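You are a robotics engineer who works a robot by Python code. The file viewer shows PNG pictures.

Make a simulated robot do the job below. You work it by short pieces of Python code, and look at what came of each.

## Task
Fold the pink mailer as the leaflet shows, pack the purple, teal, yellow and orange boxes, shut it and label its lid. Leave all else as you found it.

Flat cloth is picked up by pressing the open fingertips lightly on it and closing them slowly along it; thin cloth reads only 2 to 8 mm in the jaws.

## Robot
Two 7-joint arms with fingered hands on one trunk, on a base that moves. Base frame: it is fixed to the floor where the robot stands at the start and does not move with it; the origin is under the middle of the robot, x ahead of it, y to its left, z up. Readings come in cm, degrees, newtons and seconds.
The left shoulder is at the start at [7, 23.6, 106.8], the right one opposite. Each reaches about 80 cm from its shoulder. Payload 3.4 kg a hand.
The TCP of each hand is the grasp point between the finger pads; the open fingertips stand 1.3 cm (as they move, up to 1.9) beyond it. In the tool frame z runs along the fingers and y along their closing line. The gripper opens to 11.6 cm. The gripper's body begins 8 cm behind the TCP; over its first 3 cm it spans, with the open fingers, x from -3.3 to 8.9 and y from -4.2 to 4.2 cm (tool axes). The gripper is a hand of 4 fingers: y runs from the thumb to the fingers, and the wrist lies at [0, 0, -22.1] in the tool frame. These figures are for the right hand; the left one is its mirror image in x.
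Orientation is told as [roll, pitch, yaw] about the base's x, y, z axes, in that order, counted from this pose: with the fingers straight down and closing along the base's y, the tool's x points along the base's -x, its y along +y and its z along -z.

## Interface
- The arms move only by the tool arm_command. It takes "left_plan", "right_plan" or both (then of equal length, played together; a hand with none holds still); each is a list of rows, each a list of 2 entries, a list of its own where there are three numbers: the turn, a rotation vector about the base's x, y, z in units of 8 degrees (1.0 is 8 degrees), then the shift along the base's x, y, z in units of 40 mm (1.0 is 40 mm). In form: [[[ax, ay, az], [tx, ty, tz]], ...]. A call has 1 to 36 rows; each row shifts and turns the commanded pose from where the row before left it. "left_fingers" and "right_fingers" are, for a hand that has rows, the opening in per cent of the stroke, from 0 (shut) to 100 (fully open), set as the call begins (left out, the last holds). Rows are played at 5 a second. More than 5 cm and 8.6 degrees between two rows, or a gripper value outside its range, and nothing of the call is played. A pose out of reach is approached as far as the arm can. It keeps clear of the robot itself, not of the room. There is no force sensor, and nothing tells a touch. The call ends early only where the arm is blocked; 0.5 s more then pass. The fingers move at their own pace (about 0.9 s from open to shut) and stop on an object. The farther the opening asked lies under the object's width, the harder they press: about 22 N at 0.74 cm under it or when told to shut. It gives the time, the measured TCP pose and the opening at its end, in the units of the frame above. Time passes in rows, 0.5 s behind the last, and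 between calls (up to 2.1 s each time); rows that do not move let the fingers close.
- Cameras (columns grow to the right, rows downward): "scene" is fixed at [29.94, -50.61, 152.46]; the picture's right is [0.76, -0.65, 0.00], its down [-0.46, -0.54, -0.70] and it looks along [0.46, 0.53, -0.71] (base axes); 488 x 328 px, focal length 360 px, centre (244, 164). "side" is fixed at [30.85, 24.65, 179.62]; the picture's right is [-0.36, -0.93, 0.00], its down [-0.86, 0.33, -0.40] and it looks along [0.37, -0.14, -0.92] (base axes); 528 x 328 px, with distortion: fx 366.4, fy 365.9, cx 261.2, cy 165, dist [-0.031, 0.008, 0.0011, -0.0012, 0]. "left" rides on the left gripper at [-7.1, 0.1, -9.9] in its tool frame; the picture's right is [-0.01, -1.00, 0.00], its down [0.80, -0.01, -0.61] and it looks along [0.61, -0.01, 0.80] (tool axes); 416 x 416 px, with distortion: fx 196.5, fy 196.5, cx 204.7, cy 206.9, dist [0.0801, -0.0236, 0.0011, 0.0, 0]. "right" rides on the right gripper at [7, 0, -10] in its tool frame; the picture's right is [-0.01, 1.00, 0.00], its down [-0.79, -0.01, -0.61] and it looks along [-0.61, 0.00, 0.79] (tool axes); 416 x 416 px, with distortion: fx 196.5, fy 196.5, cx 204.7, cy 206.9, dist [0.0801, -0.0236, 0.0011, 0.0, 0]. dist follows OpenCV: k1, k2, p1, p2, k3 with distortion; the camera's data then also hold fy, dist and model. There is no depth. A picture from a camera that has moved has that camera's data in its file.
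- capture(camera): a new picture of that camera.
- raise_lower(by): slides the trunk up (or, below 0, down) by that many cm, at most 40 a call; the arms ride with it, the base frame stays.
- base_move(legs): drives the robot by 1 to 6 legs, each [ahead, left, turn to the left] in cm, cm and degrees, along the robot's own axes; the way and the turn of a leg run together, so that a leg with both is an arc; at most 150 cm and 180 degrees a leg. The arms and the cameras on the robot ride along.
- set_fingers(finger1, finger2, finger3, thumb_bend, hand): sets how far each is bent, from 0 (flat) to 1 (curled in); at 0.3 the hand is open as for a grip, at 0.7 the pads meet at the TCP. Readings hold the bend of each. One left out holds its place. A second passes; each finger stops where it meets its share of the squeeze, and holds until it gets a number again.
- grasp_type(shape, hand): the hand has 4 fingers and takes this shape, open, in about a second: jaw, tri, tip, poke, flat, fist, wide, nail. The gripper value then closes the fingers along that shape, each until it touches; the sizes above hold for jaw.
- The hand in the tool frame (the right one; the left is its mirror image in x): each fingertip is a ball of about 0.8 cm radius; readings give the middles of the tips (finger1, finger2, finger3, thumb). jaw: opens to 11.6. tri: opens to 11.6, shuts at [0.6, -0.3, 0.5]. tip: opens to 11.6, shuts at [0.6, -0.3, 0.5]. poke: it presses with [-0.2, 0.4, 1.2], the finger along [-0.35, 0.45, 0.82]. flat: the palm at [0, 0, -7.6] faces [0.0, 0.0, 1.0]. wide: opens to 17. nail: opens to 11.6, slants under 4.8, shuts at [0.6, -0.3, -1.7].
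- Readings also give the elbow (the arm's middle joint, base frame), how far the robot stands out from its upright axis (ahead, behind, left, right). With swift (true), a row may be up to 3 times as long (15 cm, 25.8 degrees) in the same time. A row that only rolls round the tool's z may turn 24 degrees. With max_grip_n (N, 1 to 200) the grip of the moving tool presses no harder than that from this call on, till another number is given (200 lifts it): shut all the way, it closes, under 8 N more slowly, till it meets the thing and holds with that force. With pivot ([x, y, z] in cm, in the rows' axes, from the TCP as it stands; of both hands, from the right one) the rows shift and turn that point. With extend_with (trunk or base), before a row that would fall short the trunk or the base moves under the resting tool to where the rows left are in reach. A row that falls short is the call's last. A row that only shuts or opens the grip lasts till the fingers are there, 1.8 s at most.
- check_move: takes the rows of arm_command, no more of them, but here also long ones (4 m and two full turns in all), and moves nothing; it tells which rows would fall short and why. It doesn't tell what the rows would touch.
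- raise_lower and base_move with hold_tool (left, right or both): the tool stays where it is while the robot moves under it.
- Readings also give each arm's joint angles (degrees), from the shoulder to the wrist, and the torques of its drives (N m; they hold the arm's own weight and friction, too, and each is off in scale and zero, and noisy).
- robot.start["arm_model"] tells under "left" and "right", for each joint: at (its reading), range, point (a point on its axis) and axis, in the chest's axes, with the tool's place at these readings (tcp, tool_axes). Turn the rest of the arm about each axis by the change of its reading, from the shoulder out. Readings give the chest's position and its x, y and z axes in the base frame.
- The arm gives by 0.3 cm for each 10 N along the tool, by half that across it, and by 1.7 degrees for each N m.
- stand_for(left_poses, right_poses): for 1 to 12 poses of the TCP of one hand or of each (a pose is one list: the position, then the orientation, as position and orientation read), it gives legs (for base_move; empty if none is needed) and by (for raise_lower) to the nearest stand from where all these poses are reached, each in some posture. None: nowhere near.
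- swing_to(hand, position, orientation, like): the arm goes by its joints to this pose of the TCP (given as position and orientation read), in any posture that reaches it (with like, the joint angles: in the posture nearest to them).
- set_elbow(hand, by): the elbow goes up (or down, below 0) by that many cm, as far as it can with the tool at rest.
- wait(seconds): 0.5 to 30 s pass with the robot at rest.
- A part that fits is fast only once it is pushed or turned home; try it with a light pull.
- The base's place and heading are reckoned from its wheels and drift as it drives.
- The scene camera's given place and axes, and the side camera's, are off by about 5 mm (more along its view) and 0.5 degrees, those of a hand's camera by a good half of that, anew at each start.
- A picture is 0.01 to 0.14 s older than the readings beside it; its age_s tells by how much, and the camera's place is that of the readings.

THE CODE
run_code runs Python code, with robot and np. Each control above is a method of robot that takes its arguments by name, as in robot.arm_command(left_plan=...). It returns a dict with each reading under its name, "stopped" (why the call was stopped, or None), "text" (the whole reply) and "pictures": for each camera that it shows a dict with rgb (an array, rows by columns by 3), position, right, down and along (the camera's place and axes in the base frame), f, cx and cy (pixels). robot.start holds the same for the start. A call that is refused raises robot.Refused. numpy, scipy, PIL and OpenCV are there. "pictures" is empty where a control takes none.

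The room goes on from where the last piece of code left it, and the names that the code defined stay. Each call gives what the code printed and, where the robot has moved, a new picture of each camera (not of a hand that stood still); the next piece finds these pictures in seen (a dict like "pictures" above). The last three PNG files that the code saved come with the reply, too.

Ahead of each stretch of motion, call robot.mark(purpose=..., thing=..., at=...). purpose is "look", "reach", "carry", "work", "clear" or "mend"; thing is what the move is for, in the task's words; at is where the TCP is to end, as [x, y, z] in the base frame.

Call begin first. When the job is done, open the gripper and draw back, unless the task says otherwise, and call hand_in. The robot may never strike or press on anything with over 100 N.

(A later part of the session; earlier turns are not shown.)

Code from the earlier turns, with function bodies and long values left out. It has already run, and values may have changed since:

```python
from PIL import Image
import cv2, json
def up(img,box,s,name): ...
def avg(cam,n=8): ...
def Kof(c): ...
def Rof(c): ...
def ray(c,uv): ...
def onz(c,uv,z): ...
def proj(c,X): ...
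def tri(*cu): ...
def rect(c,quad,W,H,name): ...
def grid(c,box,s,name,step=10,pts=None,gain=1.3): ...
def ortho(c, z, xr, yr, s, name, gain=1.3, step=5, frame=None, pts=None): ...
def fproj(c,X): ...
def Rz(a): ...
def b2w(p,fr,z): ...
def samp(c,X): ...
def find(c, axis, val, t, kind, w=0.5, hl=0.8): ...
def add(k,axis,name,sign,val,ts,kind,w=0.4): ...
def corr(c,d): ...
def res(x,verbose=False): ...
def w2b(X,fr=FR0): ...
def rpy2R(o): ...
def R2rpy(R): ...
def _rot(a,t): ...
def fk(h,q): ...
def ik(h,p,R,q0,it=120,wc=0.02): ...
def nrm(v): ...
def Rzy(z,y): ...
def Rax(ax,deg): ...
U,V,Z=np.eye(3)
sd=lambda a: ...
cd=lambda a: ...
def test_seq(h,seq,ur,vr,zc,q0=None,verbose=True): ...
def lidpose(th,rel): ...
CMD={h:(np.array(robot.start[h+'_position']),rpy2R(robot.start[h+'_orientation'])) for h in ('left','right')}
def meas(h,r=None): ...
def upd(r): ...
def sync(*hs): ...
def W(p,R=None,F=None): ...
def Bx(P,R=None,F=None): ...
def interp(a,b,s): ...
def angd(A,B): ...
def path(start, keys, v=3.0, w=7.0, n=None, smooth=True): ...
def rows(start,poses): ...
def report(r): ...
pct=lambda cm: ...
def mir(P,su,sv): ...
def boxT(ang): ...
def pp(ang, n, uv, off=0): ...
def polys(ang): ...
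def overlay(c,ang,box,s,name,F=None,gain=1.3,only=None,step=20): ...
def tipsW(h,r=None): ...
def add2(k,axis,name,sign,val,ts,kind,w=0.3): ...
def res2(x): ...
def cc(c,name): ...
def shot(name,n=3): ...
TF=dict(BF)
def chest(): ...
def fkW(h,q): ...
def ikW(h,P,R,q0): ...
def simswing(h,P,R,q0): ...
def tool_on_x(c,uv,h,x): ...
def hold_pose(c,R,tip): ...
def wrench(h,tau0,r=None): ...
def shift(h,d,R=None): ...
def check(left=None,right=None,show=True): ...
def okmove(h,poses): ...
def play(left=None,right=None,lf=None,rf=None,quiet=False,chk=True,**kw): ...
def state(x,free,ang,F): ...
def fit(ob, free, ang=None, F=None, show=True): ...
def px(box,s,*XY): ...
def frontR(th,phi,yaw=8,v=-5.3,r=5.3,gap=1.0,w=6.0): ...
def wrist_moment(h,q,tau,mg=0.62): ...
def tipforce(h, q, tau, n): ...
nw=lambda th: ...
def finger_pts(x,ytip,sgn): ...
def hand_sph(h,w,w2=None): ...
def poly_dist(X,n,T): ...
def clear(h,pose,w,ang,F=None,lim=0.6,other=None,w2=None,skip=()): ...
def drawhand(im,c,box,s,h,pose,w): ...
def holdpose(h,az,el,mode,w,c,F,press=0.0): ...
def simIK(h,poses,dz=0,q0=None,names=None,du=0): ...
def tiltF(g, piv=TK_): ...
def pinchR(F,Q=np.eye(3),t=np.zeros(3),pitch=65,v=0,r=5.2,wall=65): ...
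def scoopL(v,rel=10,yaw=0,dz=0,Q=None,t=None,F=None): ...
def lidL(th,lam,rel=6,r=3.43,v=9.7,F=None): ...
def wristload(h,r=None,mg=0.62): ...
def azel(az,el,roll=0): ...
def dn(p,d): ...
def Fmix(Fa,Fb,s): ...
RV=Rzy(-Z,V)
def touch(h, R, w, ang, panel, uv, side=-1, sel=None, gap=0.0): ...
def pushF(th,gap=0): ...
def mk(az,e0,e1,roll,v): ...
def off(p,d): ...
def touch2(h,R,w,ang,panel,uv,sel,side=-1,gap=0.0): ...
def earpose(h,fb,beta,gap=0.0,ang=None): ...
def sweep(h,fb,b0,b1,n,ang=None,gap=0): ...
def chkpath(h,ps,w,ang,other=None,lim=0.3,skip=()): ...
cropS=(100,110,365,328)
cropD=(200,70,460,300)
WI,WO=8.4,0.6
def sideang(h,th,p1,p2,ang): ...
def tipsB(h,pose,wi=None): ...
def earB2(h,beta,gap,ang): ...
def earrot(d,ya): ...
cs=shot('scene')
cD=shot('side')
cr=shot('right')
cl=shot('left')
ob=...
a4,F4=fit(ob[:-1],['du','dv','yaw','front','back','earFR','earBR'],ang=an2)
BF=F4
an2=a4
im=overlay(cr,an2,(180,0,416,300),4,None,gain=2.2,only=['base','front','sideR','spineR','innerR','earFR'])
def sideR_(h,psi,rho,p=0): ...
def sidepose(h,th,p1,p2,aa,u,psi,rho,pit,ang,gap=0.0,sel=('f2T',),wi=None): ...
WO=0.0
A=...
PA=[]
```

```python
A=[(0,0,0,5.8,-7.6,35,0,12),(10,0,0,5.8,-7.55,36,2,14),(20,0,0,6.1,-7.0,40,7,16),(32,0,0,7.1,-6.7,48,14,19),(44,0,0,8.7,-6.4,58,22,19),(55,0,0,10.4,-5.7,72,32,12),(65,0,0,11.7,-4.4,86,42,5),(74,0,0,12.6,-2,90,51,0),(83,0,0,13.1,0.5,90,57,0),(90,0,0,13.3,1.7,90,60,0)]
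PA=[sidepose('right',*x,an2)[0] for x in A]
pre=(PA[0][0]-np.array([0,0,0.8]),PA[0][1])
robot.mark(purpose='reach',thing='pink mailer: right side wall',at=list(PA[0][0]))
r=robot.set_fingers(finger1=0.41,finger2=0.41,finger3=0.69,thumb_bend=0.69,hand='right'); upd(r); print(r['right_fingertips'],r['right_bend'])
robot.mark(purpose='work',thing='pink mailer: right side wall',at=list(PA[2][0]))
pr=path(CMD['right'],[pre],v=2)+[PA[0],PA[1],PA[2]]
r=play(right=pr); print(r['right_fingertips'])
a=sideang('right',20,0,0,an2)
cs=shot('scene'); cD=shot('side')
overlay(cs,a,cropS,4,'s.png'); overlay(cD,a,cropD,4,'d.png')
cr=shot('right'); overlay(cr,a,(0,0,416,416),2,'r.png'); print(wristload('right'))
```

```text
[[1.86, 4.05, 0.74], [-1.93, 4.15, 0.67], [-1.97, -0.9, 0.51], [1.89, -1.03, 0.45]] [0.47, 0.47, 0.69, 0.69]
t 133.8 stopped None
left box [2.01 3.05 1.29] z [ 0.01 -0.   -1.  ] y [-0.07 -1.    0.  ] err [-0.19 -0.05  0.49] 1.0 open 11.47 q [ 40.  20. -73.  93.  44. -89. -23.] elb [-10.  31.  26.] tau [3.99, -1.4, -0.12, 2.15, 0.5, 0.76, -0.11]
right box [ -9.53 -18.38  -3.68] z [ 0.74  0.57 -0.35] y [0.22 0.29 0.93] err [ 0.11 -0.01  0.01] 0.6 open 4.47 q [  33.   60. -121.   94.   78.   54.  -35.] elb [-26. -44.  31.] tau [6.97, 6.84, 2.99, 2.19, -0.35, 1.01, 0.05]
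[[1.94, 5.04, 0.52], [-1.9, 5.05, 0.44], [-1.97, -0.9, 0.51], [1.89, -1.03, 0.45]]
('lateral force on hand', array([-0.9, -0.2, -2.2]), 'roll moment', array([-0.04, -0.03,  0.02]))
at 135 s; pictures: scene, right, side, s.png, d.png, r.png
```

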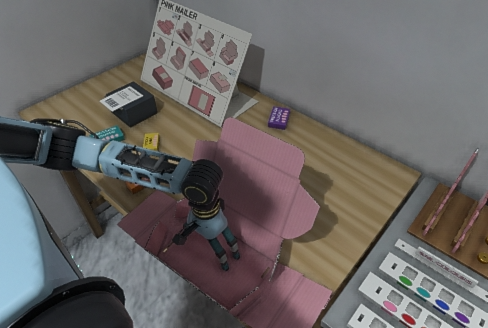

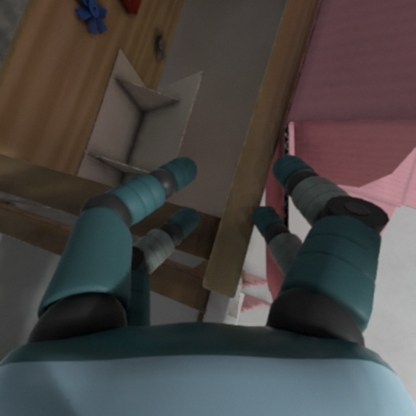

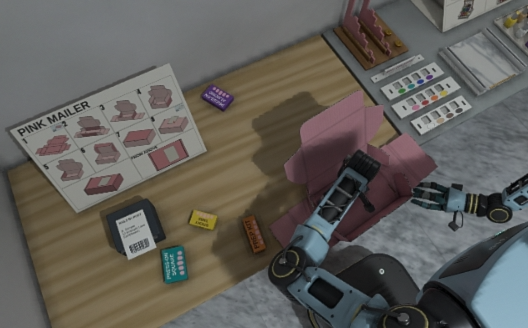

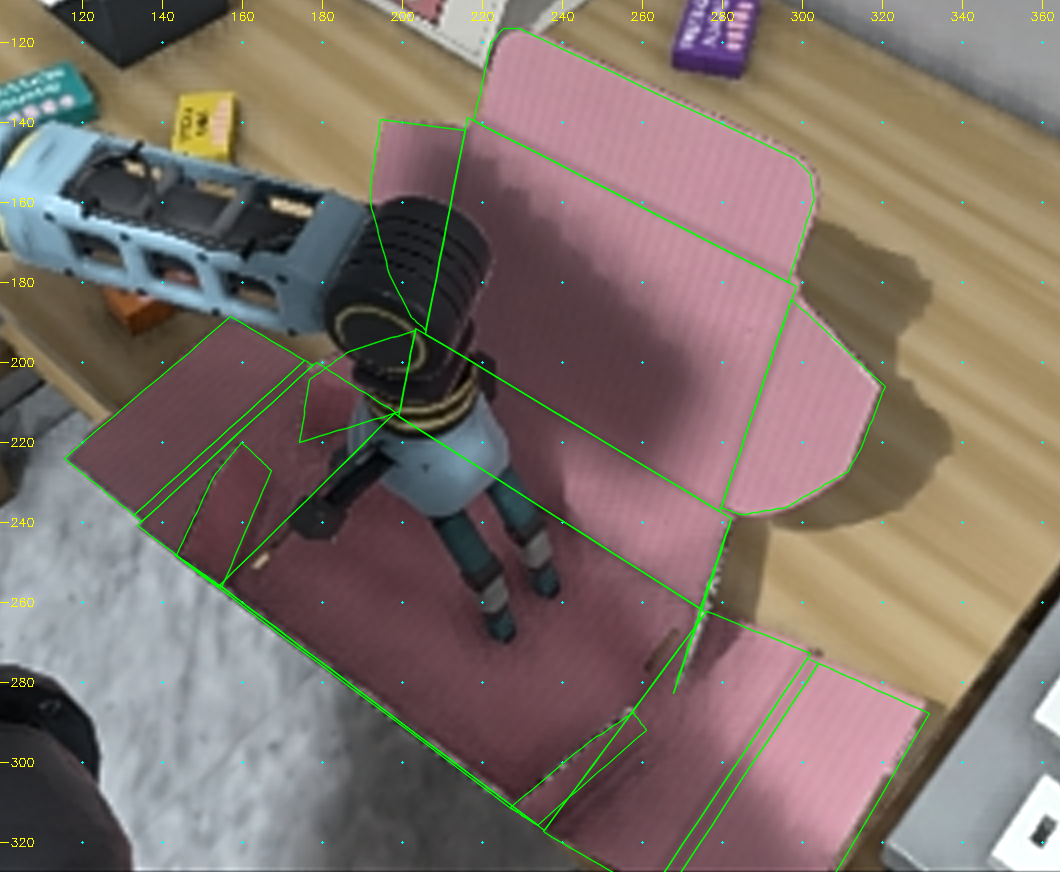

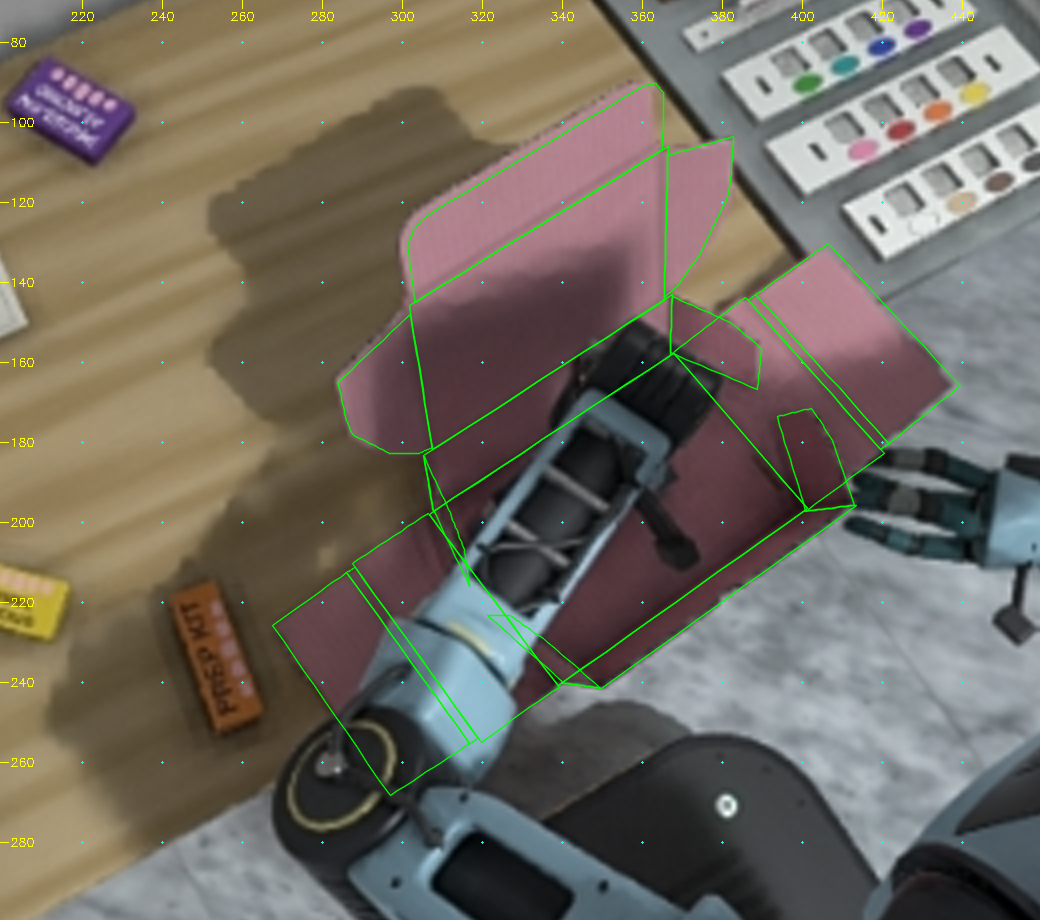

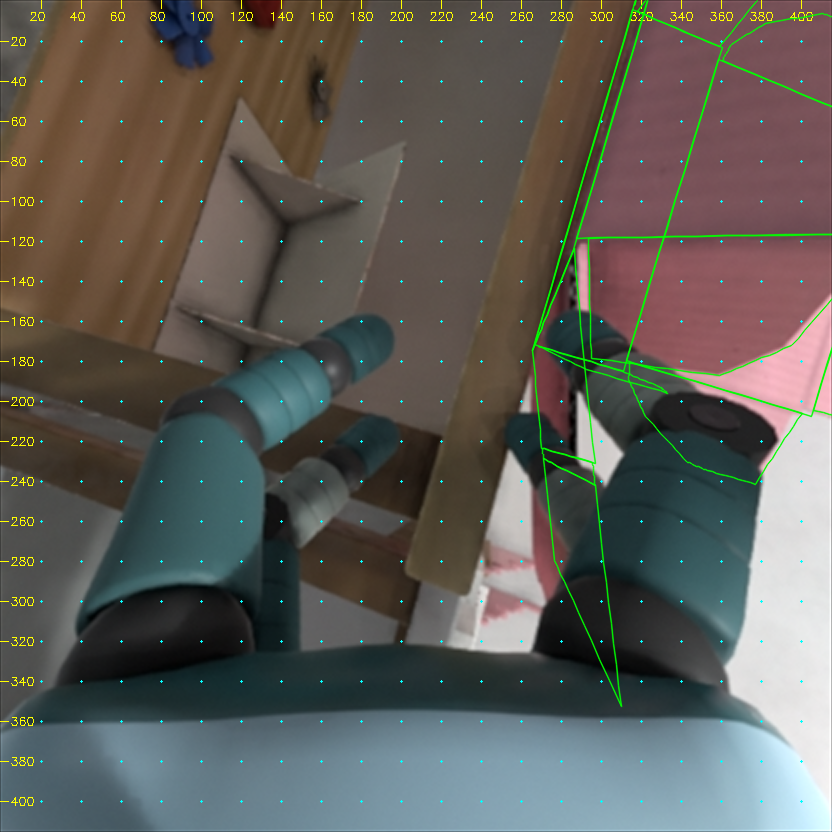

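```python
pr=path(CMD['right'],PA[3:],v=2.0,w=7.5); print(len(pr))
r=play(right=pr); print(r['right_fingertips'],r['left_fingertips'])
a=sideang('right',90,0,0,an2)
cs=shot('scene'); cD=shot('side')
overlay(cs,a,cropS,4,'s.png'); overlay(cD,a,cropD,4,'d.png')
cr=shot('right'); overlay(cr,a,(0,0,416,416),2,'r.png'); print(wristload('right'))
```

```text
12
t 137.8 stopped None
left box [2.24 2.83 1.38] z [ 0.01  0.   -1.  ] y [-0.07 -1.   -0.  ] err [ 0.04 -0.26  0.58] 1.0 open 11.56 q [ 40.  20. -73.  94.  44. -90. -23.] elb [-9. 31. 26.] tau [2.75, -0.39, -1.77, 1.78, 1.28, -0.98, -0.24]
right box [ -0.13 -17.76  11.17] z [ 0.    0.5  -0.87] y [-0.01  0.87  0.5 ] err [ 0.07 -0.12 -0.06] 0.4 open 4.52 q [  98.   65. -128.  115.  -70.   42.  117.] elb [-20. -46.  46.] tau [15.22, -2.13, 10.83, 0.13, 0.44, -0.98, 0.24]
[[1.94, 5.04, 0.52], [-1.92, 4.85, 0.48], [-1.98, -1.06, 0.45], [1.89, -1.03, 0.45]] [[-1.9, 6.53, 0.54], [1.91, 6.56, 0.49], [1.9, -6.66, 0.5], [-1.82, -6.54, 0.58]]
('lateral force on hand', array([-3. , -1.9, -1.1]), 'roll moment', array([-0.  , -0.12,  0.21]))
at 138 s; pictures: scene, right, side, s.png, d.png, r.png
```

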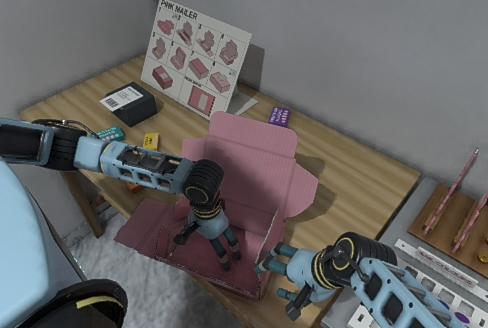

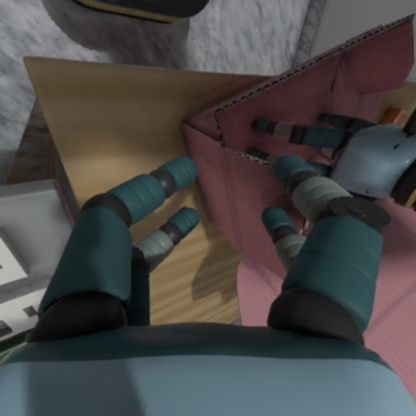

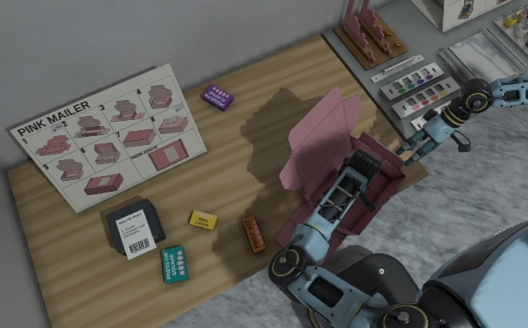

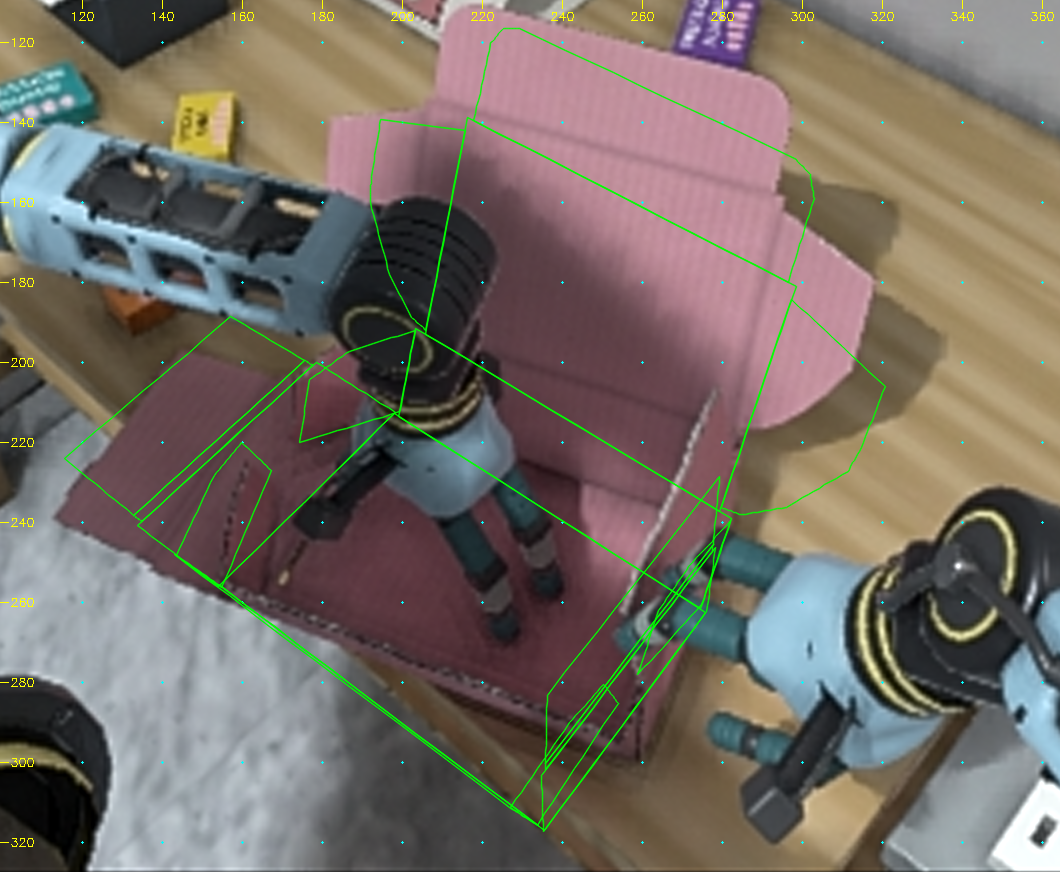

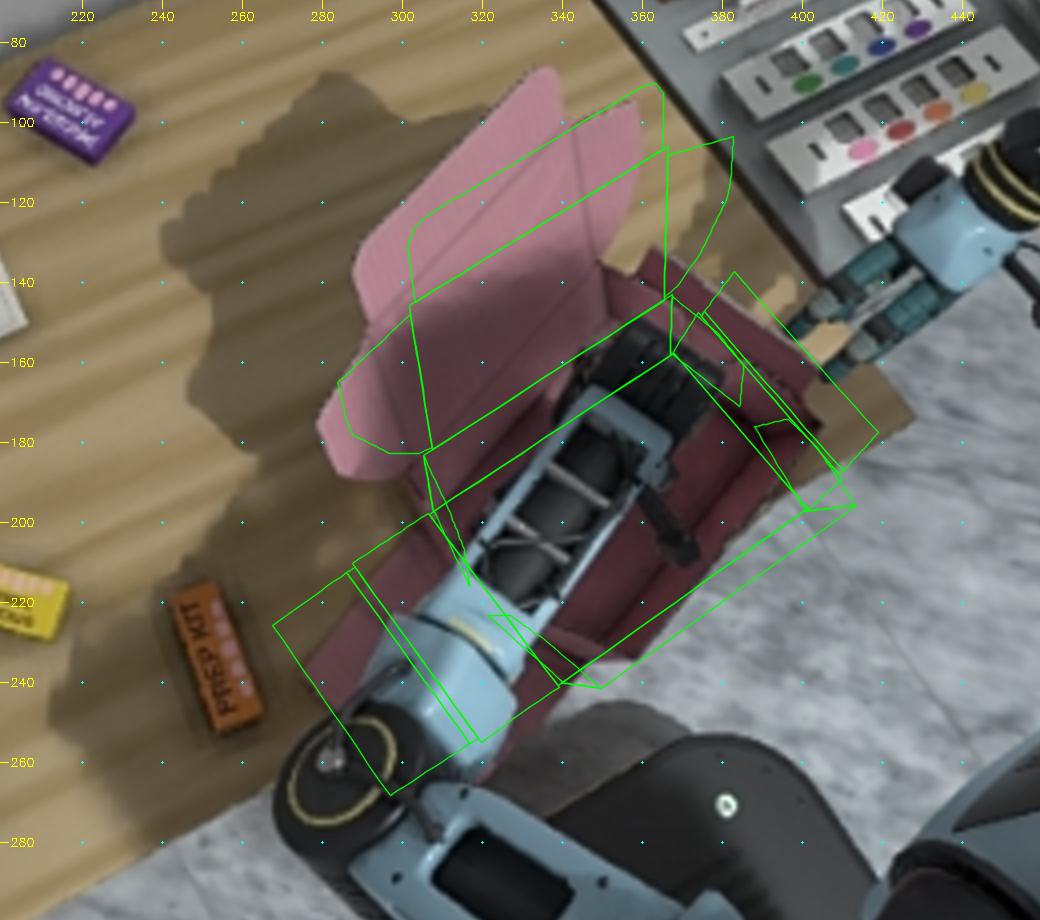

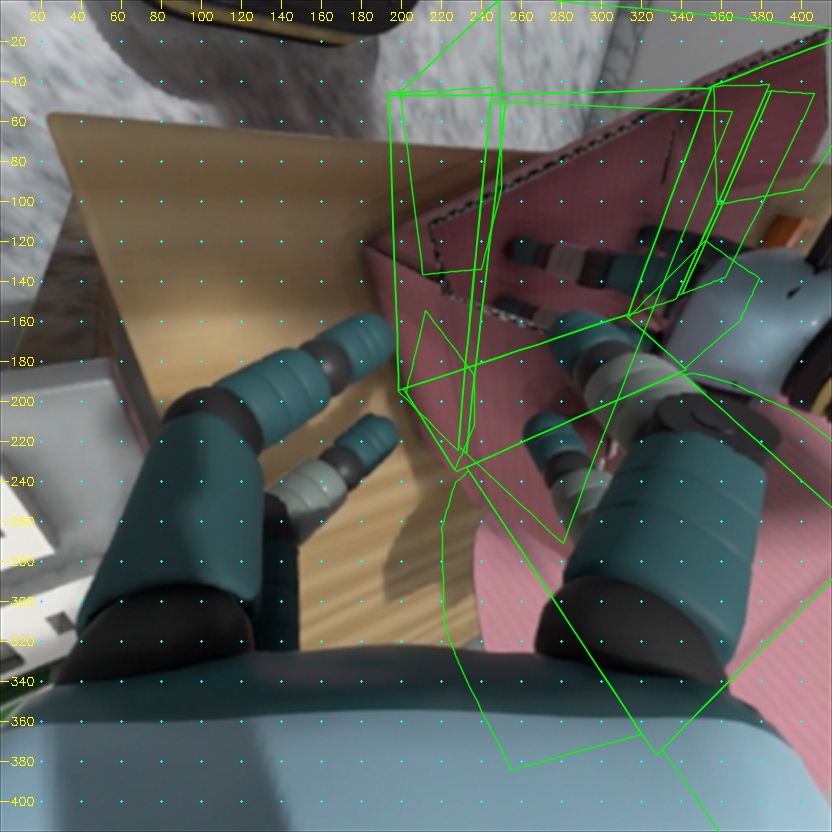

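```python
grid(cs,(100,105,365,328),5,'s.png',step=10,gain=1.6); grid(cD,(260,80,450,270),6,'d.png',step=10,gain=1.9)
cl=shot('left'); grid(cr,(160,0,416,300),4,'r.png',step=20,gain=1.7)
```

```text
at 138 s; pictures: s.png, d.png, r.png
```

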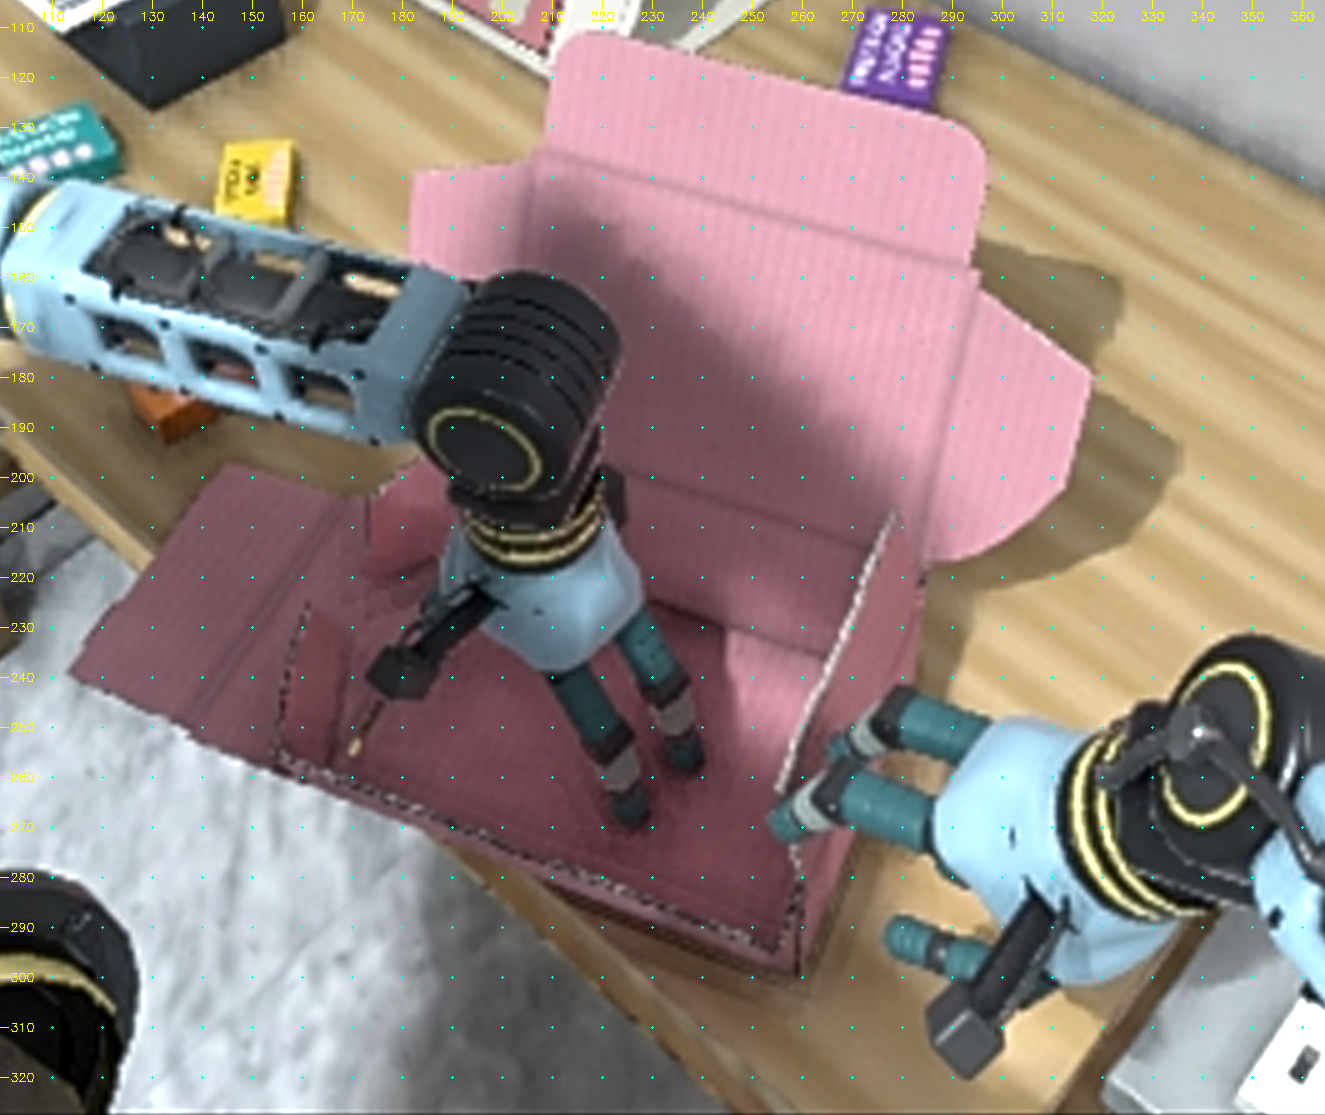

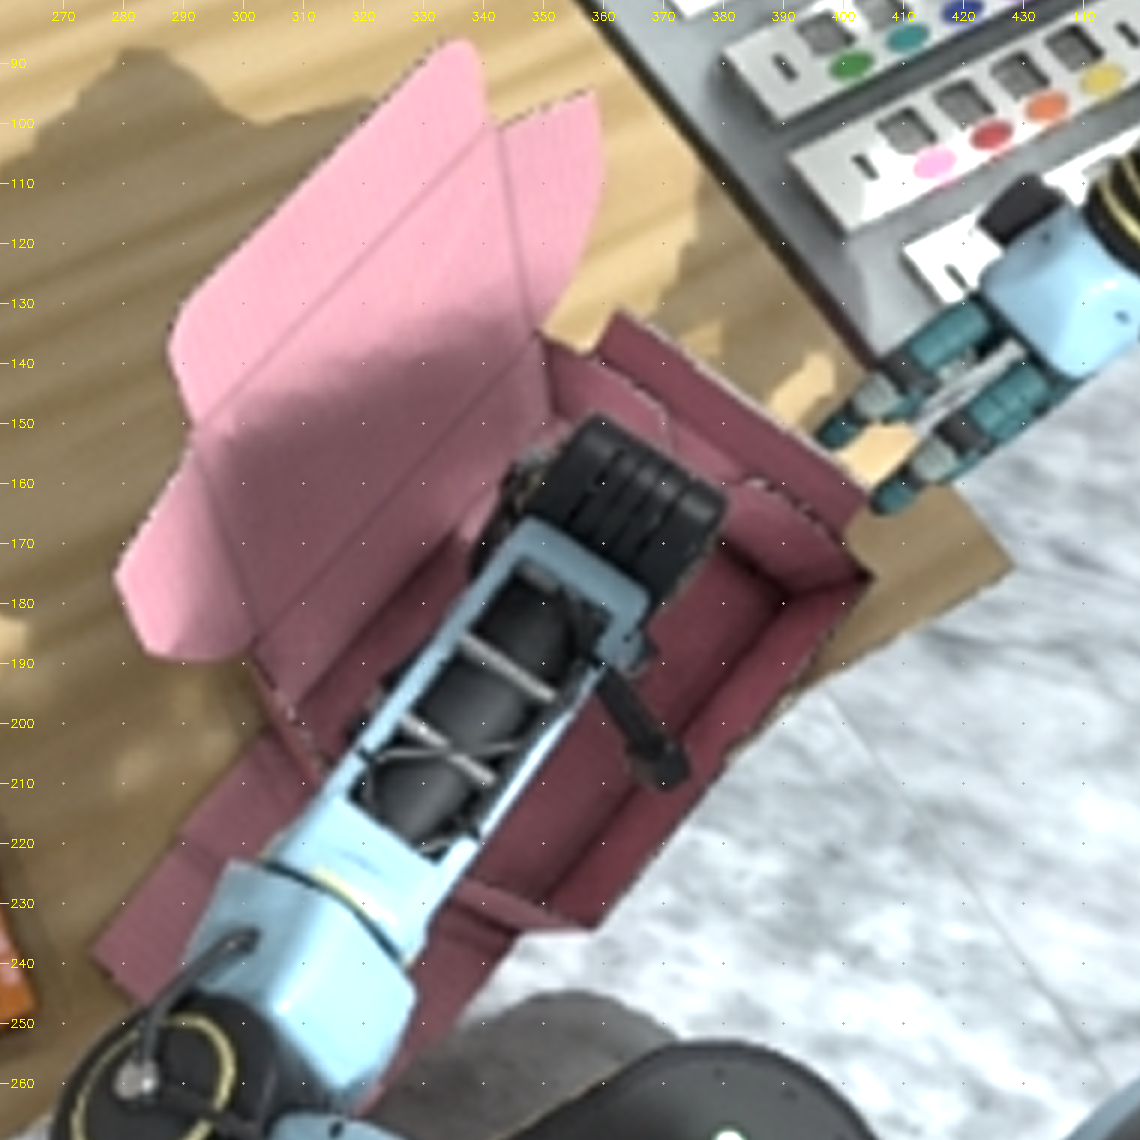

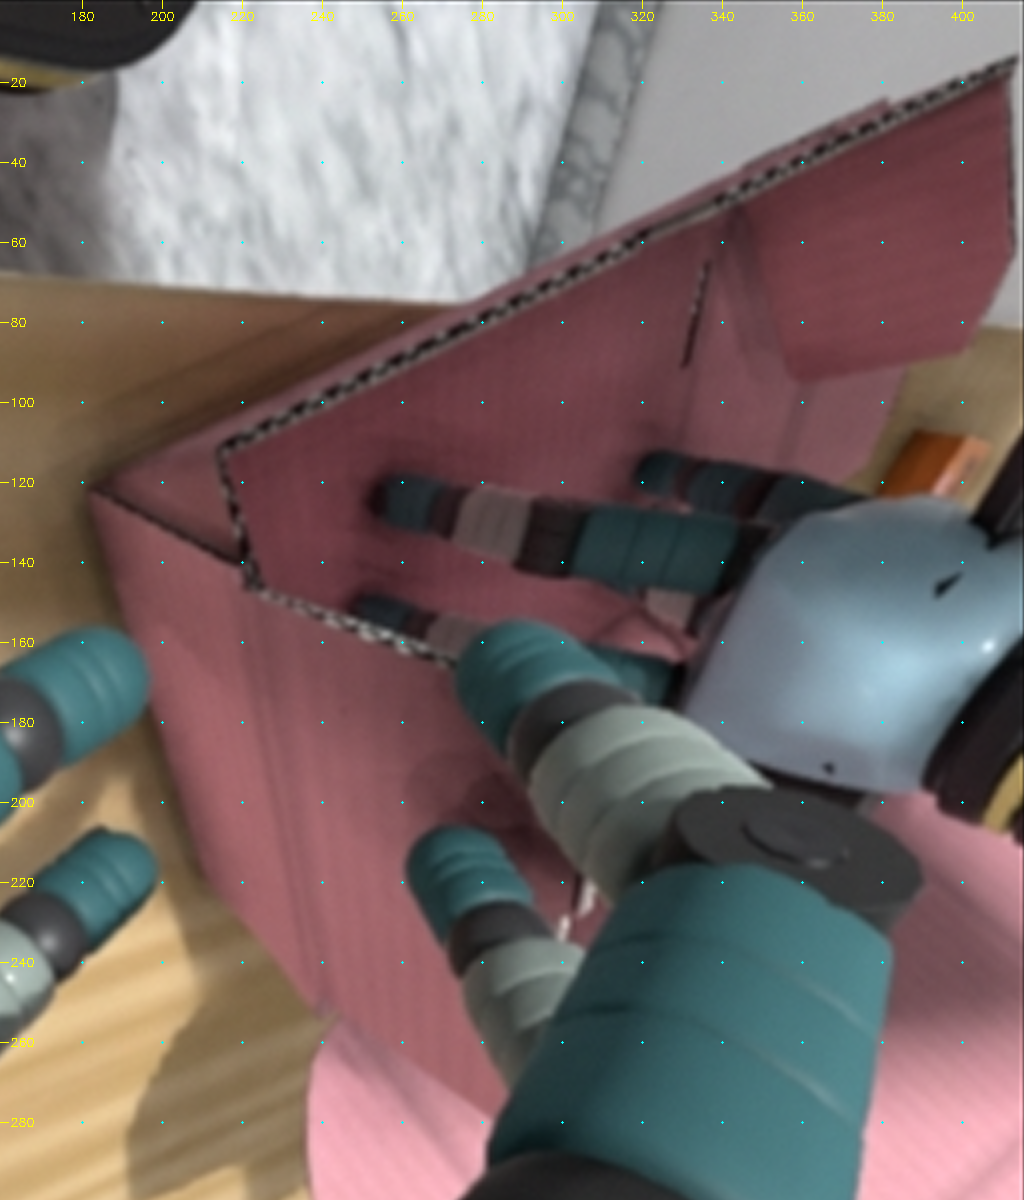

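```python
ob=[(cs,'innerL',(-7.2,26.3),(113,239.3)),(cs,'innerL',(7.2,26.3),(144.7,197)),(cs,'front',(-14.62,-11.54),(255,294.5)),(cs,'front',(-14.62,11.54),(155,256.5)),(cs,'sideR',(-7.8,-11.92),(259.7,299.7)),
    (cs,'dustR',(26.9,-16.8),(318.3,179.7)),(cs,'dustL',(26.9,16.8),(182.3,138.7)),(cs,'innerR',(7.2,-26.3),(278.3,207)),(cs,'innerR',((7,-26.5),(-7,-26.5)),[(270,225),(260,250)]),
    (cD,'innerL',(7.2,26.3),(274.3,239)),(cD,'front',(-14.62,-11.54),(405.3,175.5)),(cD,'front',(-14.62,11.54),(358.5,234)),(cD,'dustR',(26.9,-16.8),(358.5,94.3)),(cD,'dustL',(26.9,16.8),(278.5,175)),
    (cD,'innerR',(7.2,-26.3),(362.5,131)),(cD,'innerR',(-7.2,-26.3),(404.5,162.5)),(cD,'sideR',(7.8,-18.87),(357.5,138)),
    (cr,'front',(-14.62,-11.54),(215,110.5)),(cr,'front',(-14.62,11.54),(412,16)),(cr,'sideR',(-7.8,-11.92),(182.5,121.5)),(cr,'sideR',(7.8,-11.92),(211,221)),(cr,'sideR',(7.8,-18.87),(241,254)),(cr,'sideR',(-7.8,-18.87),(221,142)),
    (cr,'innerR',((-7.45,-19.6),(-7.2,-26.3)),[(235,152.5),(270,164.5)])]
F0=dict(o=W((2.5,0,0)),a=BF['a']+17)
a4,F4=fit(ob,['du','dv','yaw','front','back','sideR','spineR'],ang=dict(an2,sideR=88,spineR=0,innerR=0,earFR=89,earBR=89),F=F0)
a5,F5=fit(ob,['du','dv','dz','yaw','roll','pitch','front','back','sideR','spineR'],ang=a4,F=F4)
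print(Bx(F4['o'],F=TF),F4['a']-TF['a'],'holder',Bx(*CMD['left'],F=F4)[0])
overlay(cs,a4,cropS,4,'s.png',F=F4); overlay(cr,a4,(0,0,416,416),2,'r.png',F=F4); overlay(cl,a4,(0,0,416,416),2,'l.png',F=F4)
BFold=BF; BF=F4
print(tipsB('right',meas('right')),clear('right',meas('right'),WI,a4,lim=1.5,w2=0.3),clear('left',meas('left'),11.6,a4,lim=2.5))
```

```text
{'du': (0.22, 0.07), 'dv': (-0.33, 0.06), 'yaw': (-3.05, 0.19), 'front': (70.72, 0.8), 'back': (69.76, 0.73), 'sideR': (91.58, 1.0), 'spineR': (8.75, 2.02)} res [-0.8 -0.5  0.5 -0.9 -0.9  0.6 -1.5 -1.3 -1.   0.2  1.1 -0.9 -1.  -0.1  0.8 -1.9  0.1 -0.6 -1.2 -1.1  0.5  0.4 -0.3  0.9 -0.5 -0.7  0.6  0.7 -0.6 -1.   0.6
 -0.8 -0.8 -0.2 -0.4  1.2  0.4 -0.3 -1.2  1.1 -0.3 -0.9 -1.8 -5.1 -0.7  0.2  1.1  0.4]
{'du': (-0.04, 0.08), 'dv': (-0.08, 0.09), 'dz': (0.05, 0.08), 'yaw': (-0.07, 0.2), 'roll': (-0.43, 0.29), 'pitch': (-0.02, 0.42), 'front': (70.79, 0.78), 'back': (69.62, 0.75), 'sideR': (91.21, 0.95), 'spineR': (9.19, 1.91)} res [-0.4 -0.   0.9 -0.4 -0.9  0.5 -1.5 -1.2 -0.7  0.3  1.  -1.4 -1.   0.1  0.8 -2.1  0.  -0.7 -1.  -1.2  0.8  0.3 -0.2  1.  -0.4 -0.9  0.5  0.9 -0.3 -1.2  1.
 -0.8 -0.4 -0.5  0.2  1.  -0.  -0.5 -1.4  1.2 -0.3 -0.3 -1.7 -4.3 -0.5  0.4  1.1  0.6]
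[-3.8   0.22  0.  ] 19.085231274143826 holder [0.22 3.4  0.8 ]
{'f1': [-7.8, -11.4, 13.2], 'f2': [-4.2, -12.3, 13.2], 'f3': [-5.3, -17.2, 10.3], 'th': [-9.0, -16.3, 10.3]} {'innerR': ('f1T', 0.1)} {'base': ('f1T', -0.1), 'sideL': ('thn', 1.0), 'table': ('f1T', 0.1)}
at 138 s; pictures: s.png, r.png, l.png
```

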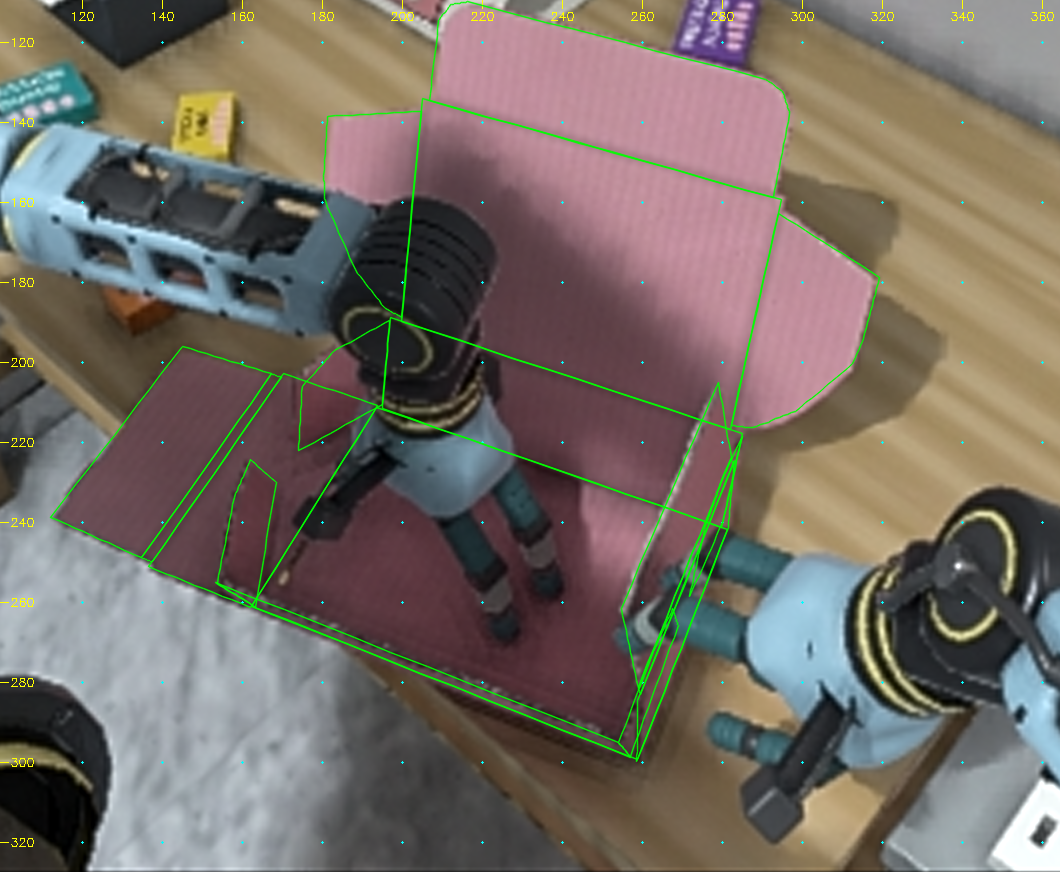

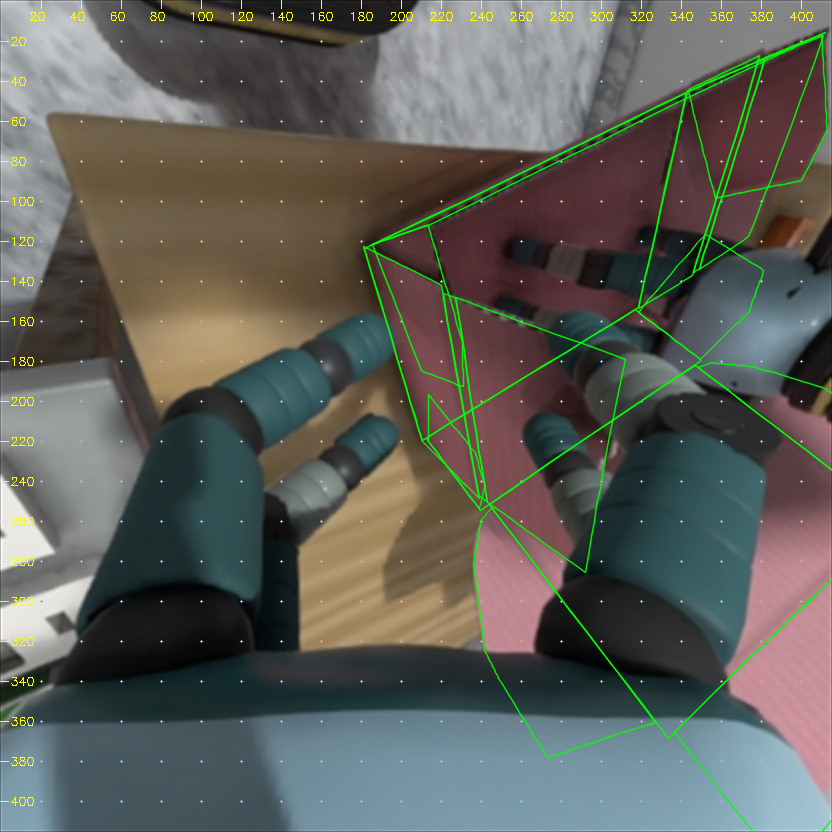

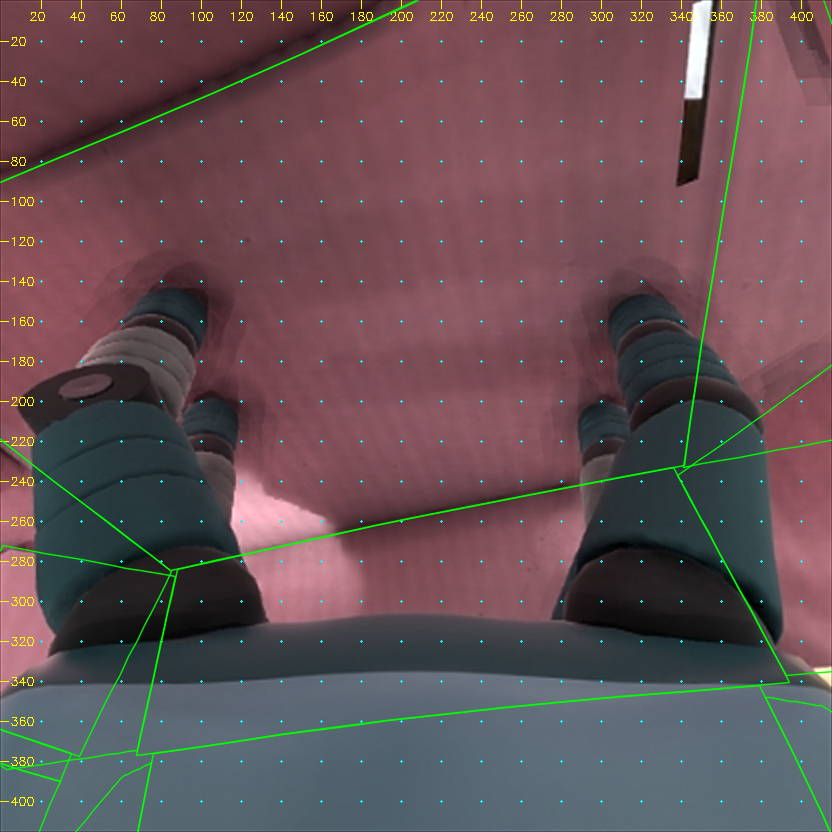

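```python
an2=dict(a4,earFR=73,earBR=72,sideR=0,spineR=0,innerR=0)
def yawabout(pose,deg,h='right',tip='f2T'):
    S,N=hand_sph(h,WI,WO); t=pose[0]+pose[1]@S[N==tip][0,:3]; Q=Rz(deg); return (t+Q@(pose[0]-t),Q@pose[1])
s1=yawabout(sidepose('right',91,5,0,13.3,-4.5,90,60,0,an2)[0],7)
s2=yawabout(sidepose('right',91,3,0,13.3,-1.0,90,60,0,an2)[0],7)
s3=sidepose('right',91,3,0,13.4,1.6,90,60,0,an2)[0]
pr=path(CMD['right'],[s1,s2,s3],v=1.6,w=6)
a=sideang('right',91,5,0,an2)
for p in pr: print(tipsB('right',p),clear('right',p,WI,a,lim=1.0,w2=0.3))
Bk=[(94,15,12,13.1,1.6,90,60,0),(93,40,12,12.6,1.6,90,60,0),(90,78,12,11.7,1.6,90,62,0)]
PB=[sidepose('right',*x,an2)[0] for x in Bk]
fin=W((0,-11.55,3),RV)
print(okmove('right',pr+path(s3,PB+[fin],v=1.5)))
q=simIK('right',[s1,s3]+PB+[fin],0)
for p,x in zip(PB,Bk): print(clear('right',p,WI,sideang('right',*x[:3],an2),lim=1.0,w2=0.3,other=(CMD['left'],11.6)), clear('left',CMD['left'],11.6,sideang('right',*x[:3],an2),lim=2.5,skip=('base','sideL')))
print(clear('left',CMD['left'],11.6,sideang('right',90,100,15,an2),lim=2.5,skip=('base','sideL')))
```

```text
{'f1': [-8.3, -11.6, 13.3], 'f2': [-4.5, -12.1, 13.3], 'f3': [-5.2, -17.1, 10.4], 'th': [-9.0, -16.5, 10.4]} {'innerR': ('f2n', -0.2)}
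{'f1': [-8.4, -12.0, 13.4], 'f2': [-4.6, -12.1, 13.4], 'f3': [-4.8, -17.1, 10.5], 'th': [-8.6, -17.0, 10.5]} {'innerR': ('f2n', -0.2)}
{'f1': [-8.4, -12.5, 13.4], 'f2': [-4.6, -12.2, 13.4], 'f3': [-4.2, -17.2, 10.5], 'th': [-8.0, -17.5, 10.5]} {'innerR': ('f2n', -0.1)}
{'f1': [-7.8, -12.9, 13.4], 'f2': [-4.0, -12.4, 13.4], 'f3': [-3.4, -17.4, 10.5], 'th': [-7.2, -17.9, 10.5]} {'innerR': ('f2n', 0.1)}
{'f1': [-6.1, -13.0, 13.4], 'f2': [-2.3, -12.5, 13.4], 'f3': [-1.7, -17.5, 10.5], 'th': [-5.4, -18.0, 10.5]} {'innerR': ('f2n', 0.2)}
{'f1': [-4.2, -12.9, 13.4], 'f2': [-0.4, -12.5, 13.4], 'f3': [0.1, -17.5, 10.5], 'th': [-3.7, -17.9, 10.5]} {'innerR': ('f2n', 0.2)}
{'f1': [-2.2, -12.5, 13.5], 'f2': [1.6, -12.5, 13.5], 'f3': [1.6, -17.5, 10.6], 'th': [-2.2, -17.5, 10.6]} {'innerR': ('f1n', 0.2)}
ok
right 0 err 0.0 0.0 q [ 62.  60. -83. 102. -77.  70.  98.] elb [-22. -46.  38.] wr [  1. -28.  30.]
right 1 err 0.0 0.0 q [ 64.  52. -82.  91. -76.  69. 103.] elb [-19. -43.  38.] wr [  5. -26.  31.]
right 2 err 0.0 0.0 q [ 64.  50. -83.  94. -79.  67. 107.] elb [-19. -43.  37.] wr [  4. -24.  30.]
right 3 err 0.0 0.0 q [ 61.  47. -83.  93. -81.  65. 109.] elb [-18. -42.  36.] wr [  4. -22.  28.]
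right 4 err 0.0 0.0 q [ 58.  44. -82.  91. -86.  64. 109.] elb [-18. -41.  34.] wr [  3. -21.  26.]
right 5 err 0.0 0.0 q [  61.   32.  -90.   93. -116.   76.  135.] elb [-15. -36.  34.] wr [ -0. -11.  25.]
{'innerR': ('f1n', 0.0)} {'table': ('f1T', -0.4)}
{'earFR': ('thn', 0.6), 'earBR': ('f3T', 0.8), 'sideR': ('thn', 0.7), 'spineR': ('f3n', 0.7), 'innerR': ('f2n', -0.0)} {'table': ('f1T', -0.4)}
{'earFR': ('thT', -0.1), 'earBR': ('f3T', -0.1), 'sideR': ('f3T', -0.4), 'spineR': ('f3T', 0.9), 'innerR': ('f1T', 0.0)} {'innerR': ('f2p', 1.6), 'table': ('f1T', -0.4)}
{'innerR': ('f2d', 1.4), 'table': ('f1T', -0.4)}
at 138 s; pictures: scene, side
```

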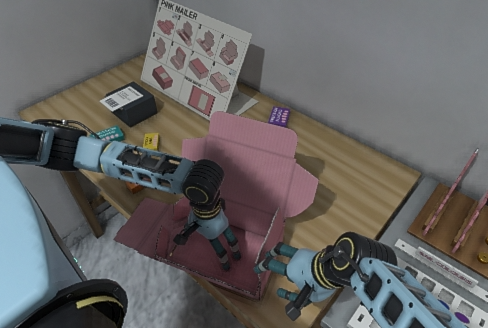

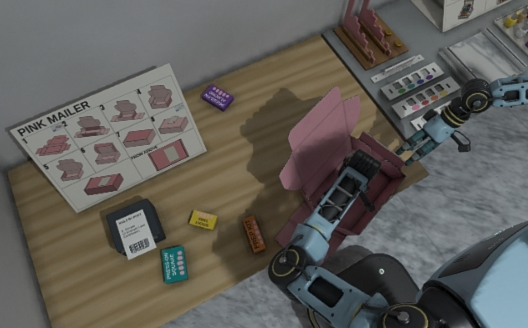

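```python
Lp=(CMD['left'][0]-np.array([0,0,0.35]),CMD['left'][1])
robot.mark(purpose='mend',thing='pink mailer: right side wall, fingers to its middle',at=list(s3[0]))
r=play(right=pr,left=[Lp]); print(r['right_fingertips'],r['left_fingertips'])
a=sideang('right',91,3,0,an2)
cs=shot('scene'); cD=shot('side')
overlay(cs,a,cropS,4,'s.png'); overlay(cD,a,cropD,4,'d.png')
cr=shot('right'); overlay(cr,a,(0,0,416,416),2,'r.png'); print(wristload('right'))
```

```text
t 140.7 stopped None
left box [0.15 3.22 1.19] z [ 0.01 -0.   -1.  ] y [-0.32 -0.95  0.  ] err [-0.07 -0.17  0.74] 0.7 open 11.53 q [ 40.  20. -73.  94.  44. -89. -23.] elb [-4. 34. 26.] tau [0.76, 3.07, -2.6, -0.11, 0.48, -0.68, -0.06]
right box [ -0.07 -17.02  11.29] z [ 0.    0.5  -0.86] y [0.   0.86 0.5 ] err [ 0.23  0.05 -0.11] 0.4 open 4.55 q [  91.   49. -118.   91.  -55.   55.   95.] elb [-26. -36.  44.] tau [15.8, -1.11, 8.48, 0.23, 0.43, 0.0, 0.0]
[[1.84, 5.12, 0.44], [-1.92, 4.85, 0.48], [-1.98, -1.06, 0.45], [1.89, -1.03, 0.45]] [[-1.95, 6.6, 0.51], [1.91, 6.56, 0.49], [1.9, -6.66, 0.5], [-1.92, -6.57, 0.37]]
('lateral force on hand', array([ 0.2, -0.8, -0.5]), 'roll moment', array([-0., -0.,  0.]))
at 141 s; pictures: scene, right, side, s.png, d.png, r.png
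```

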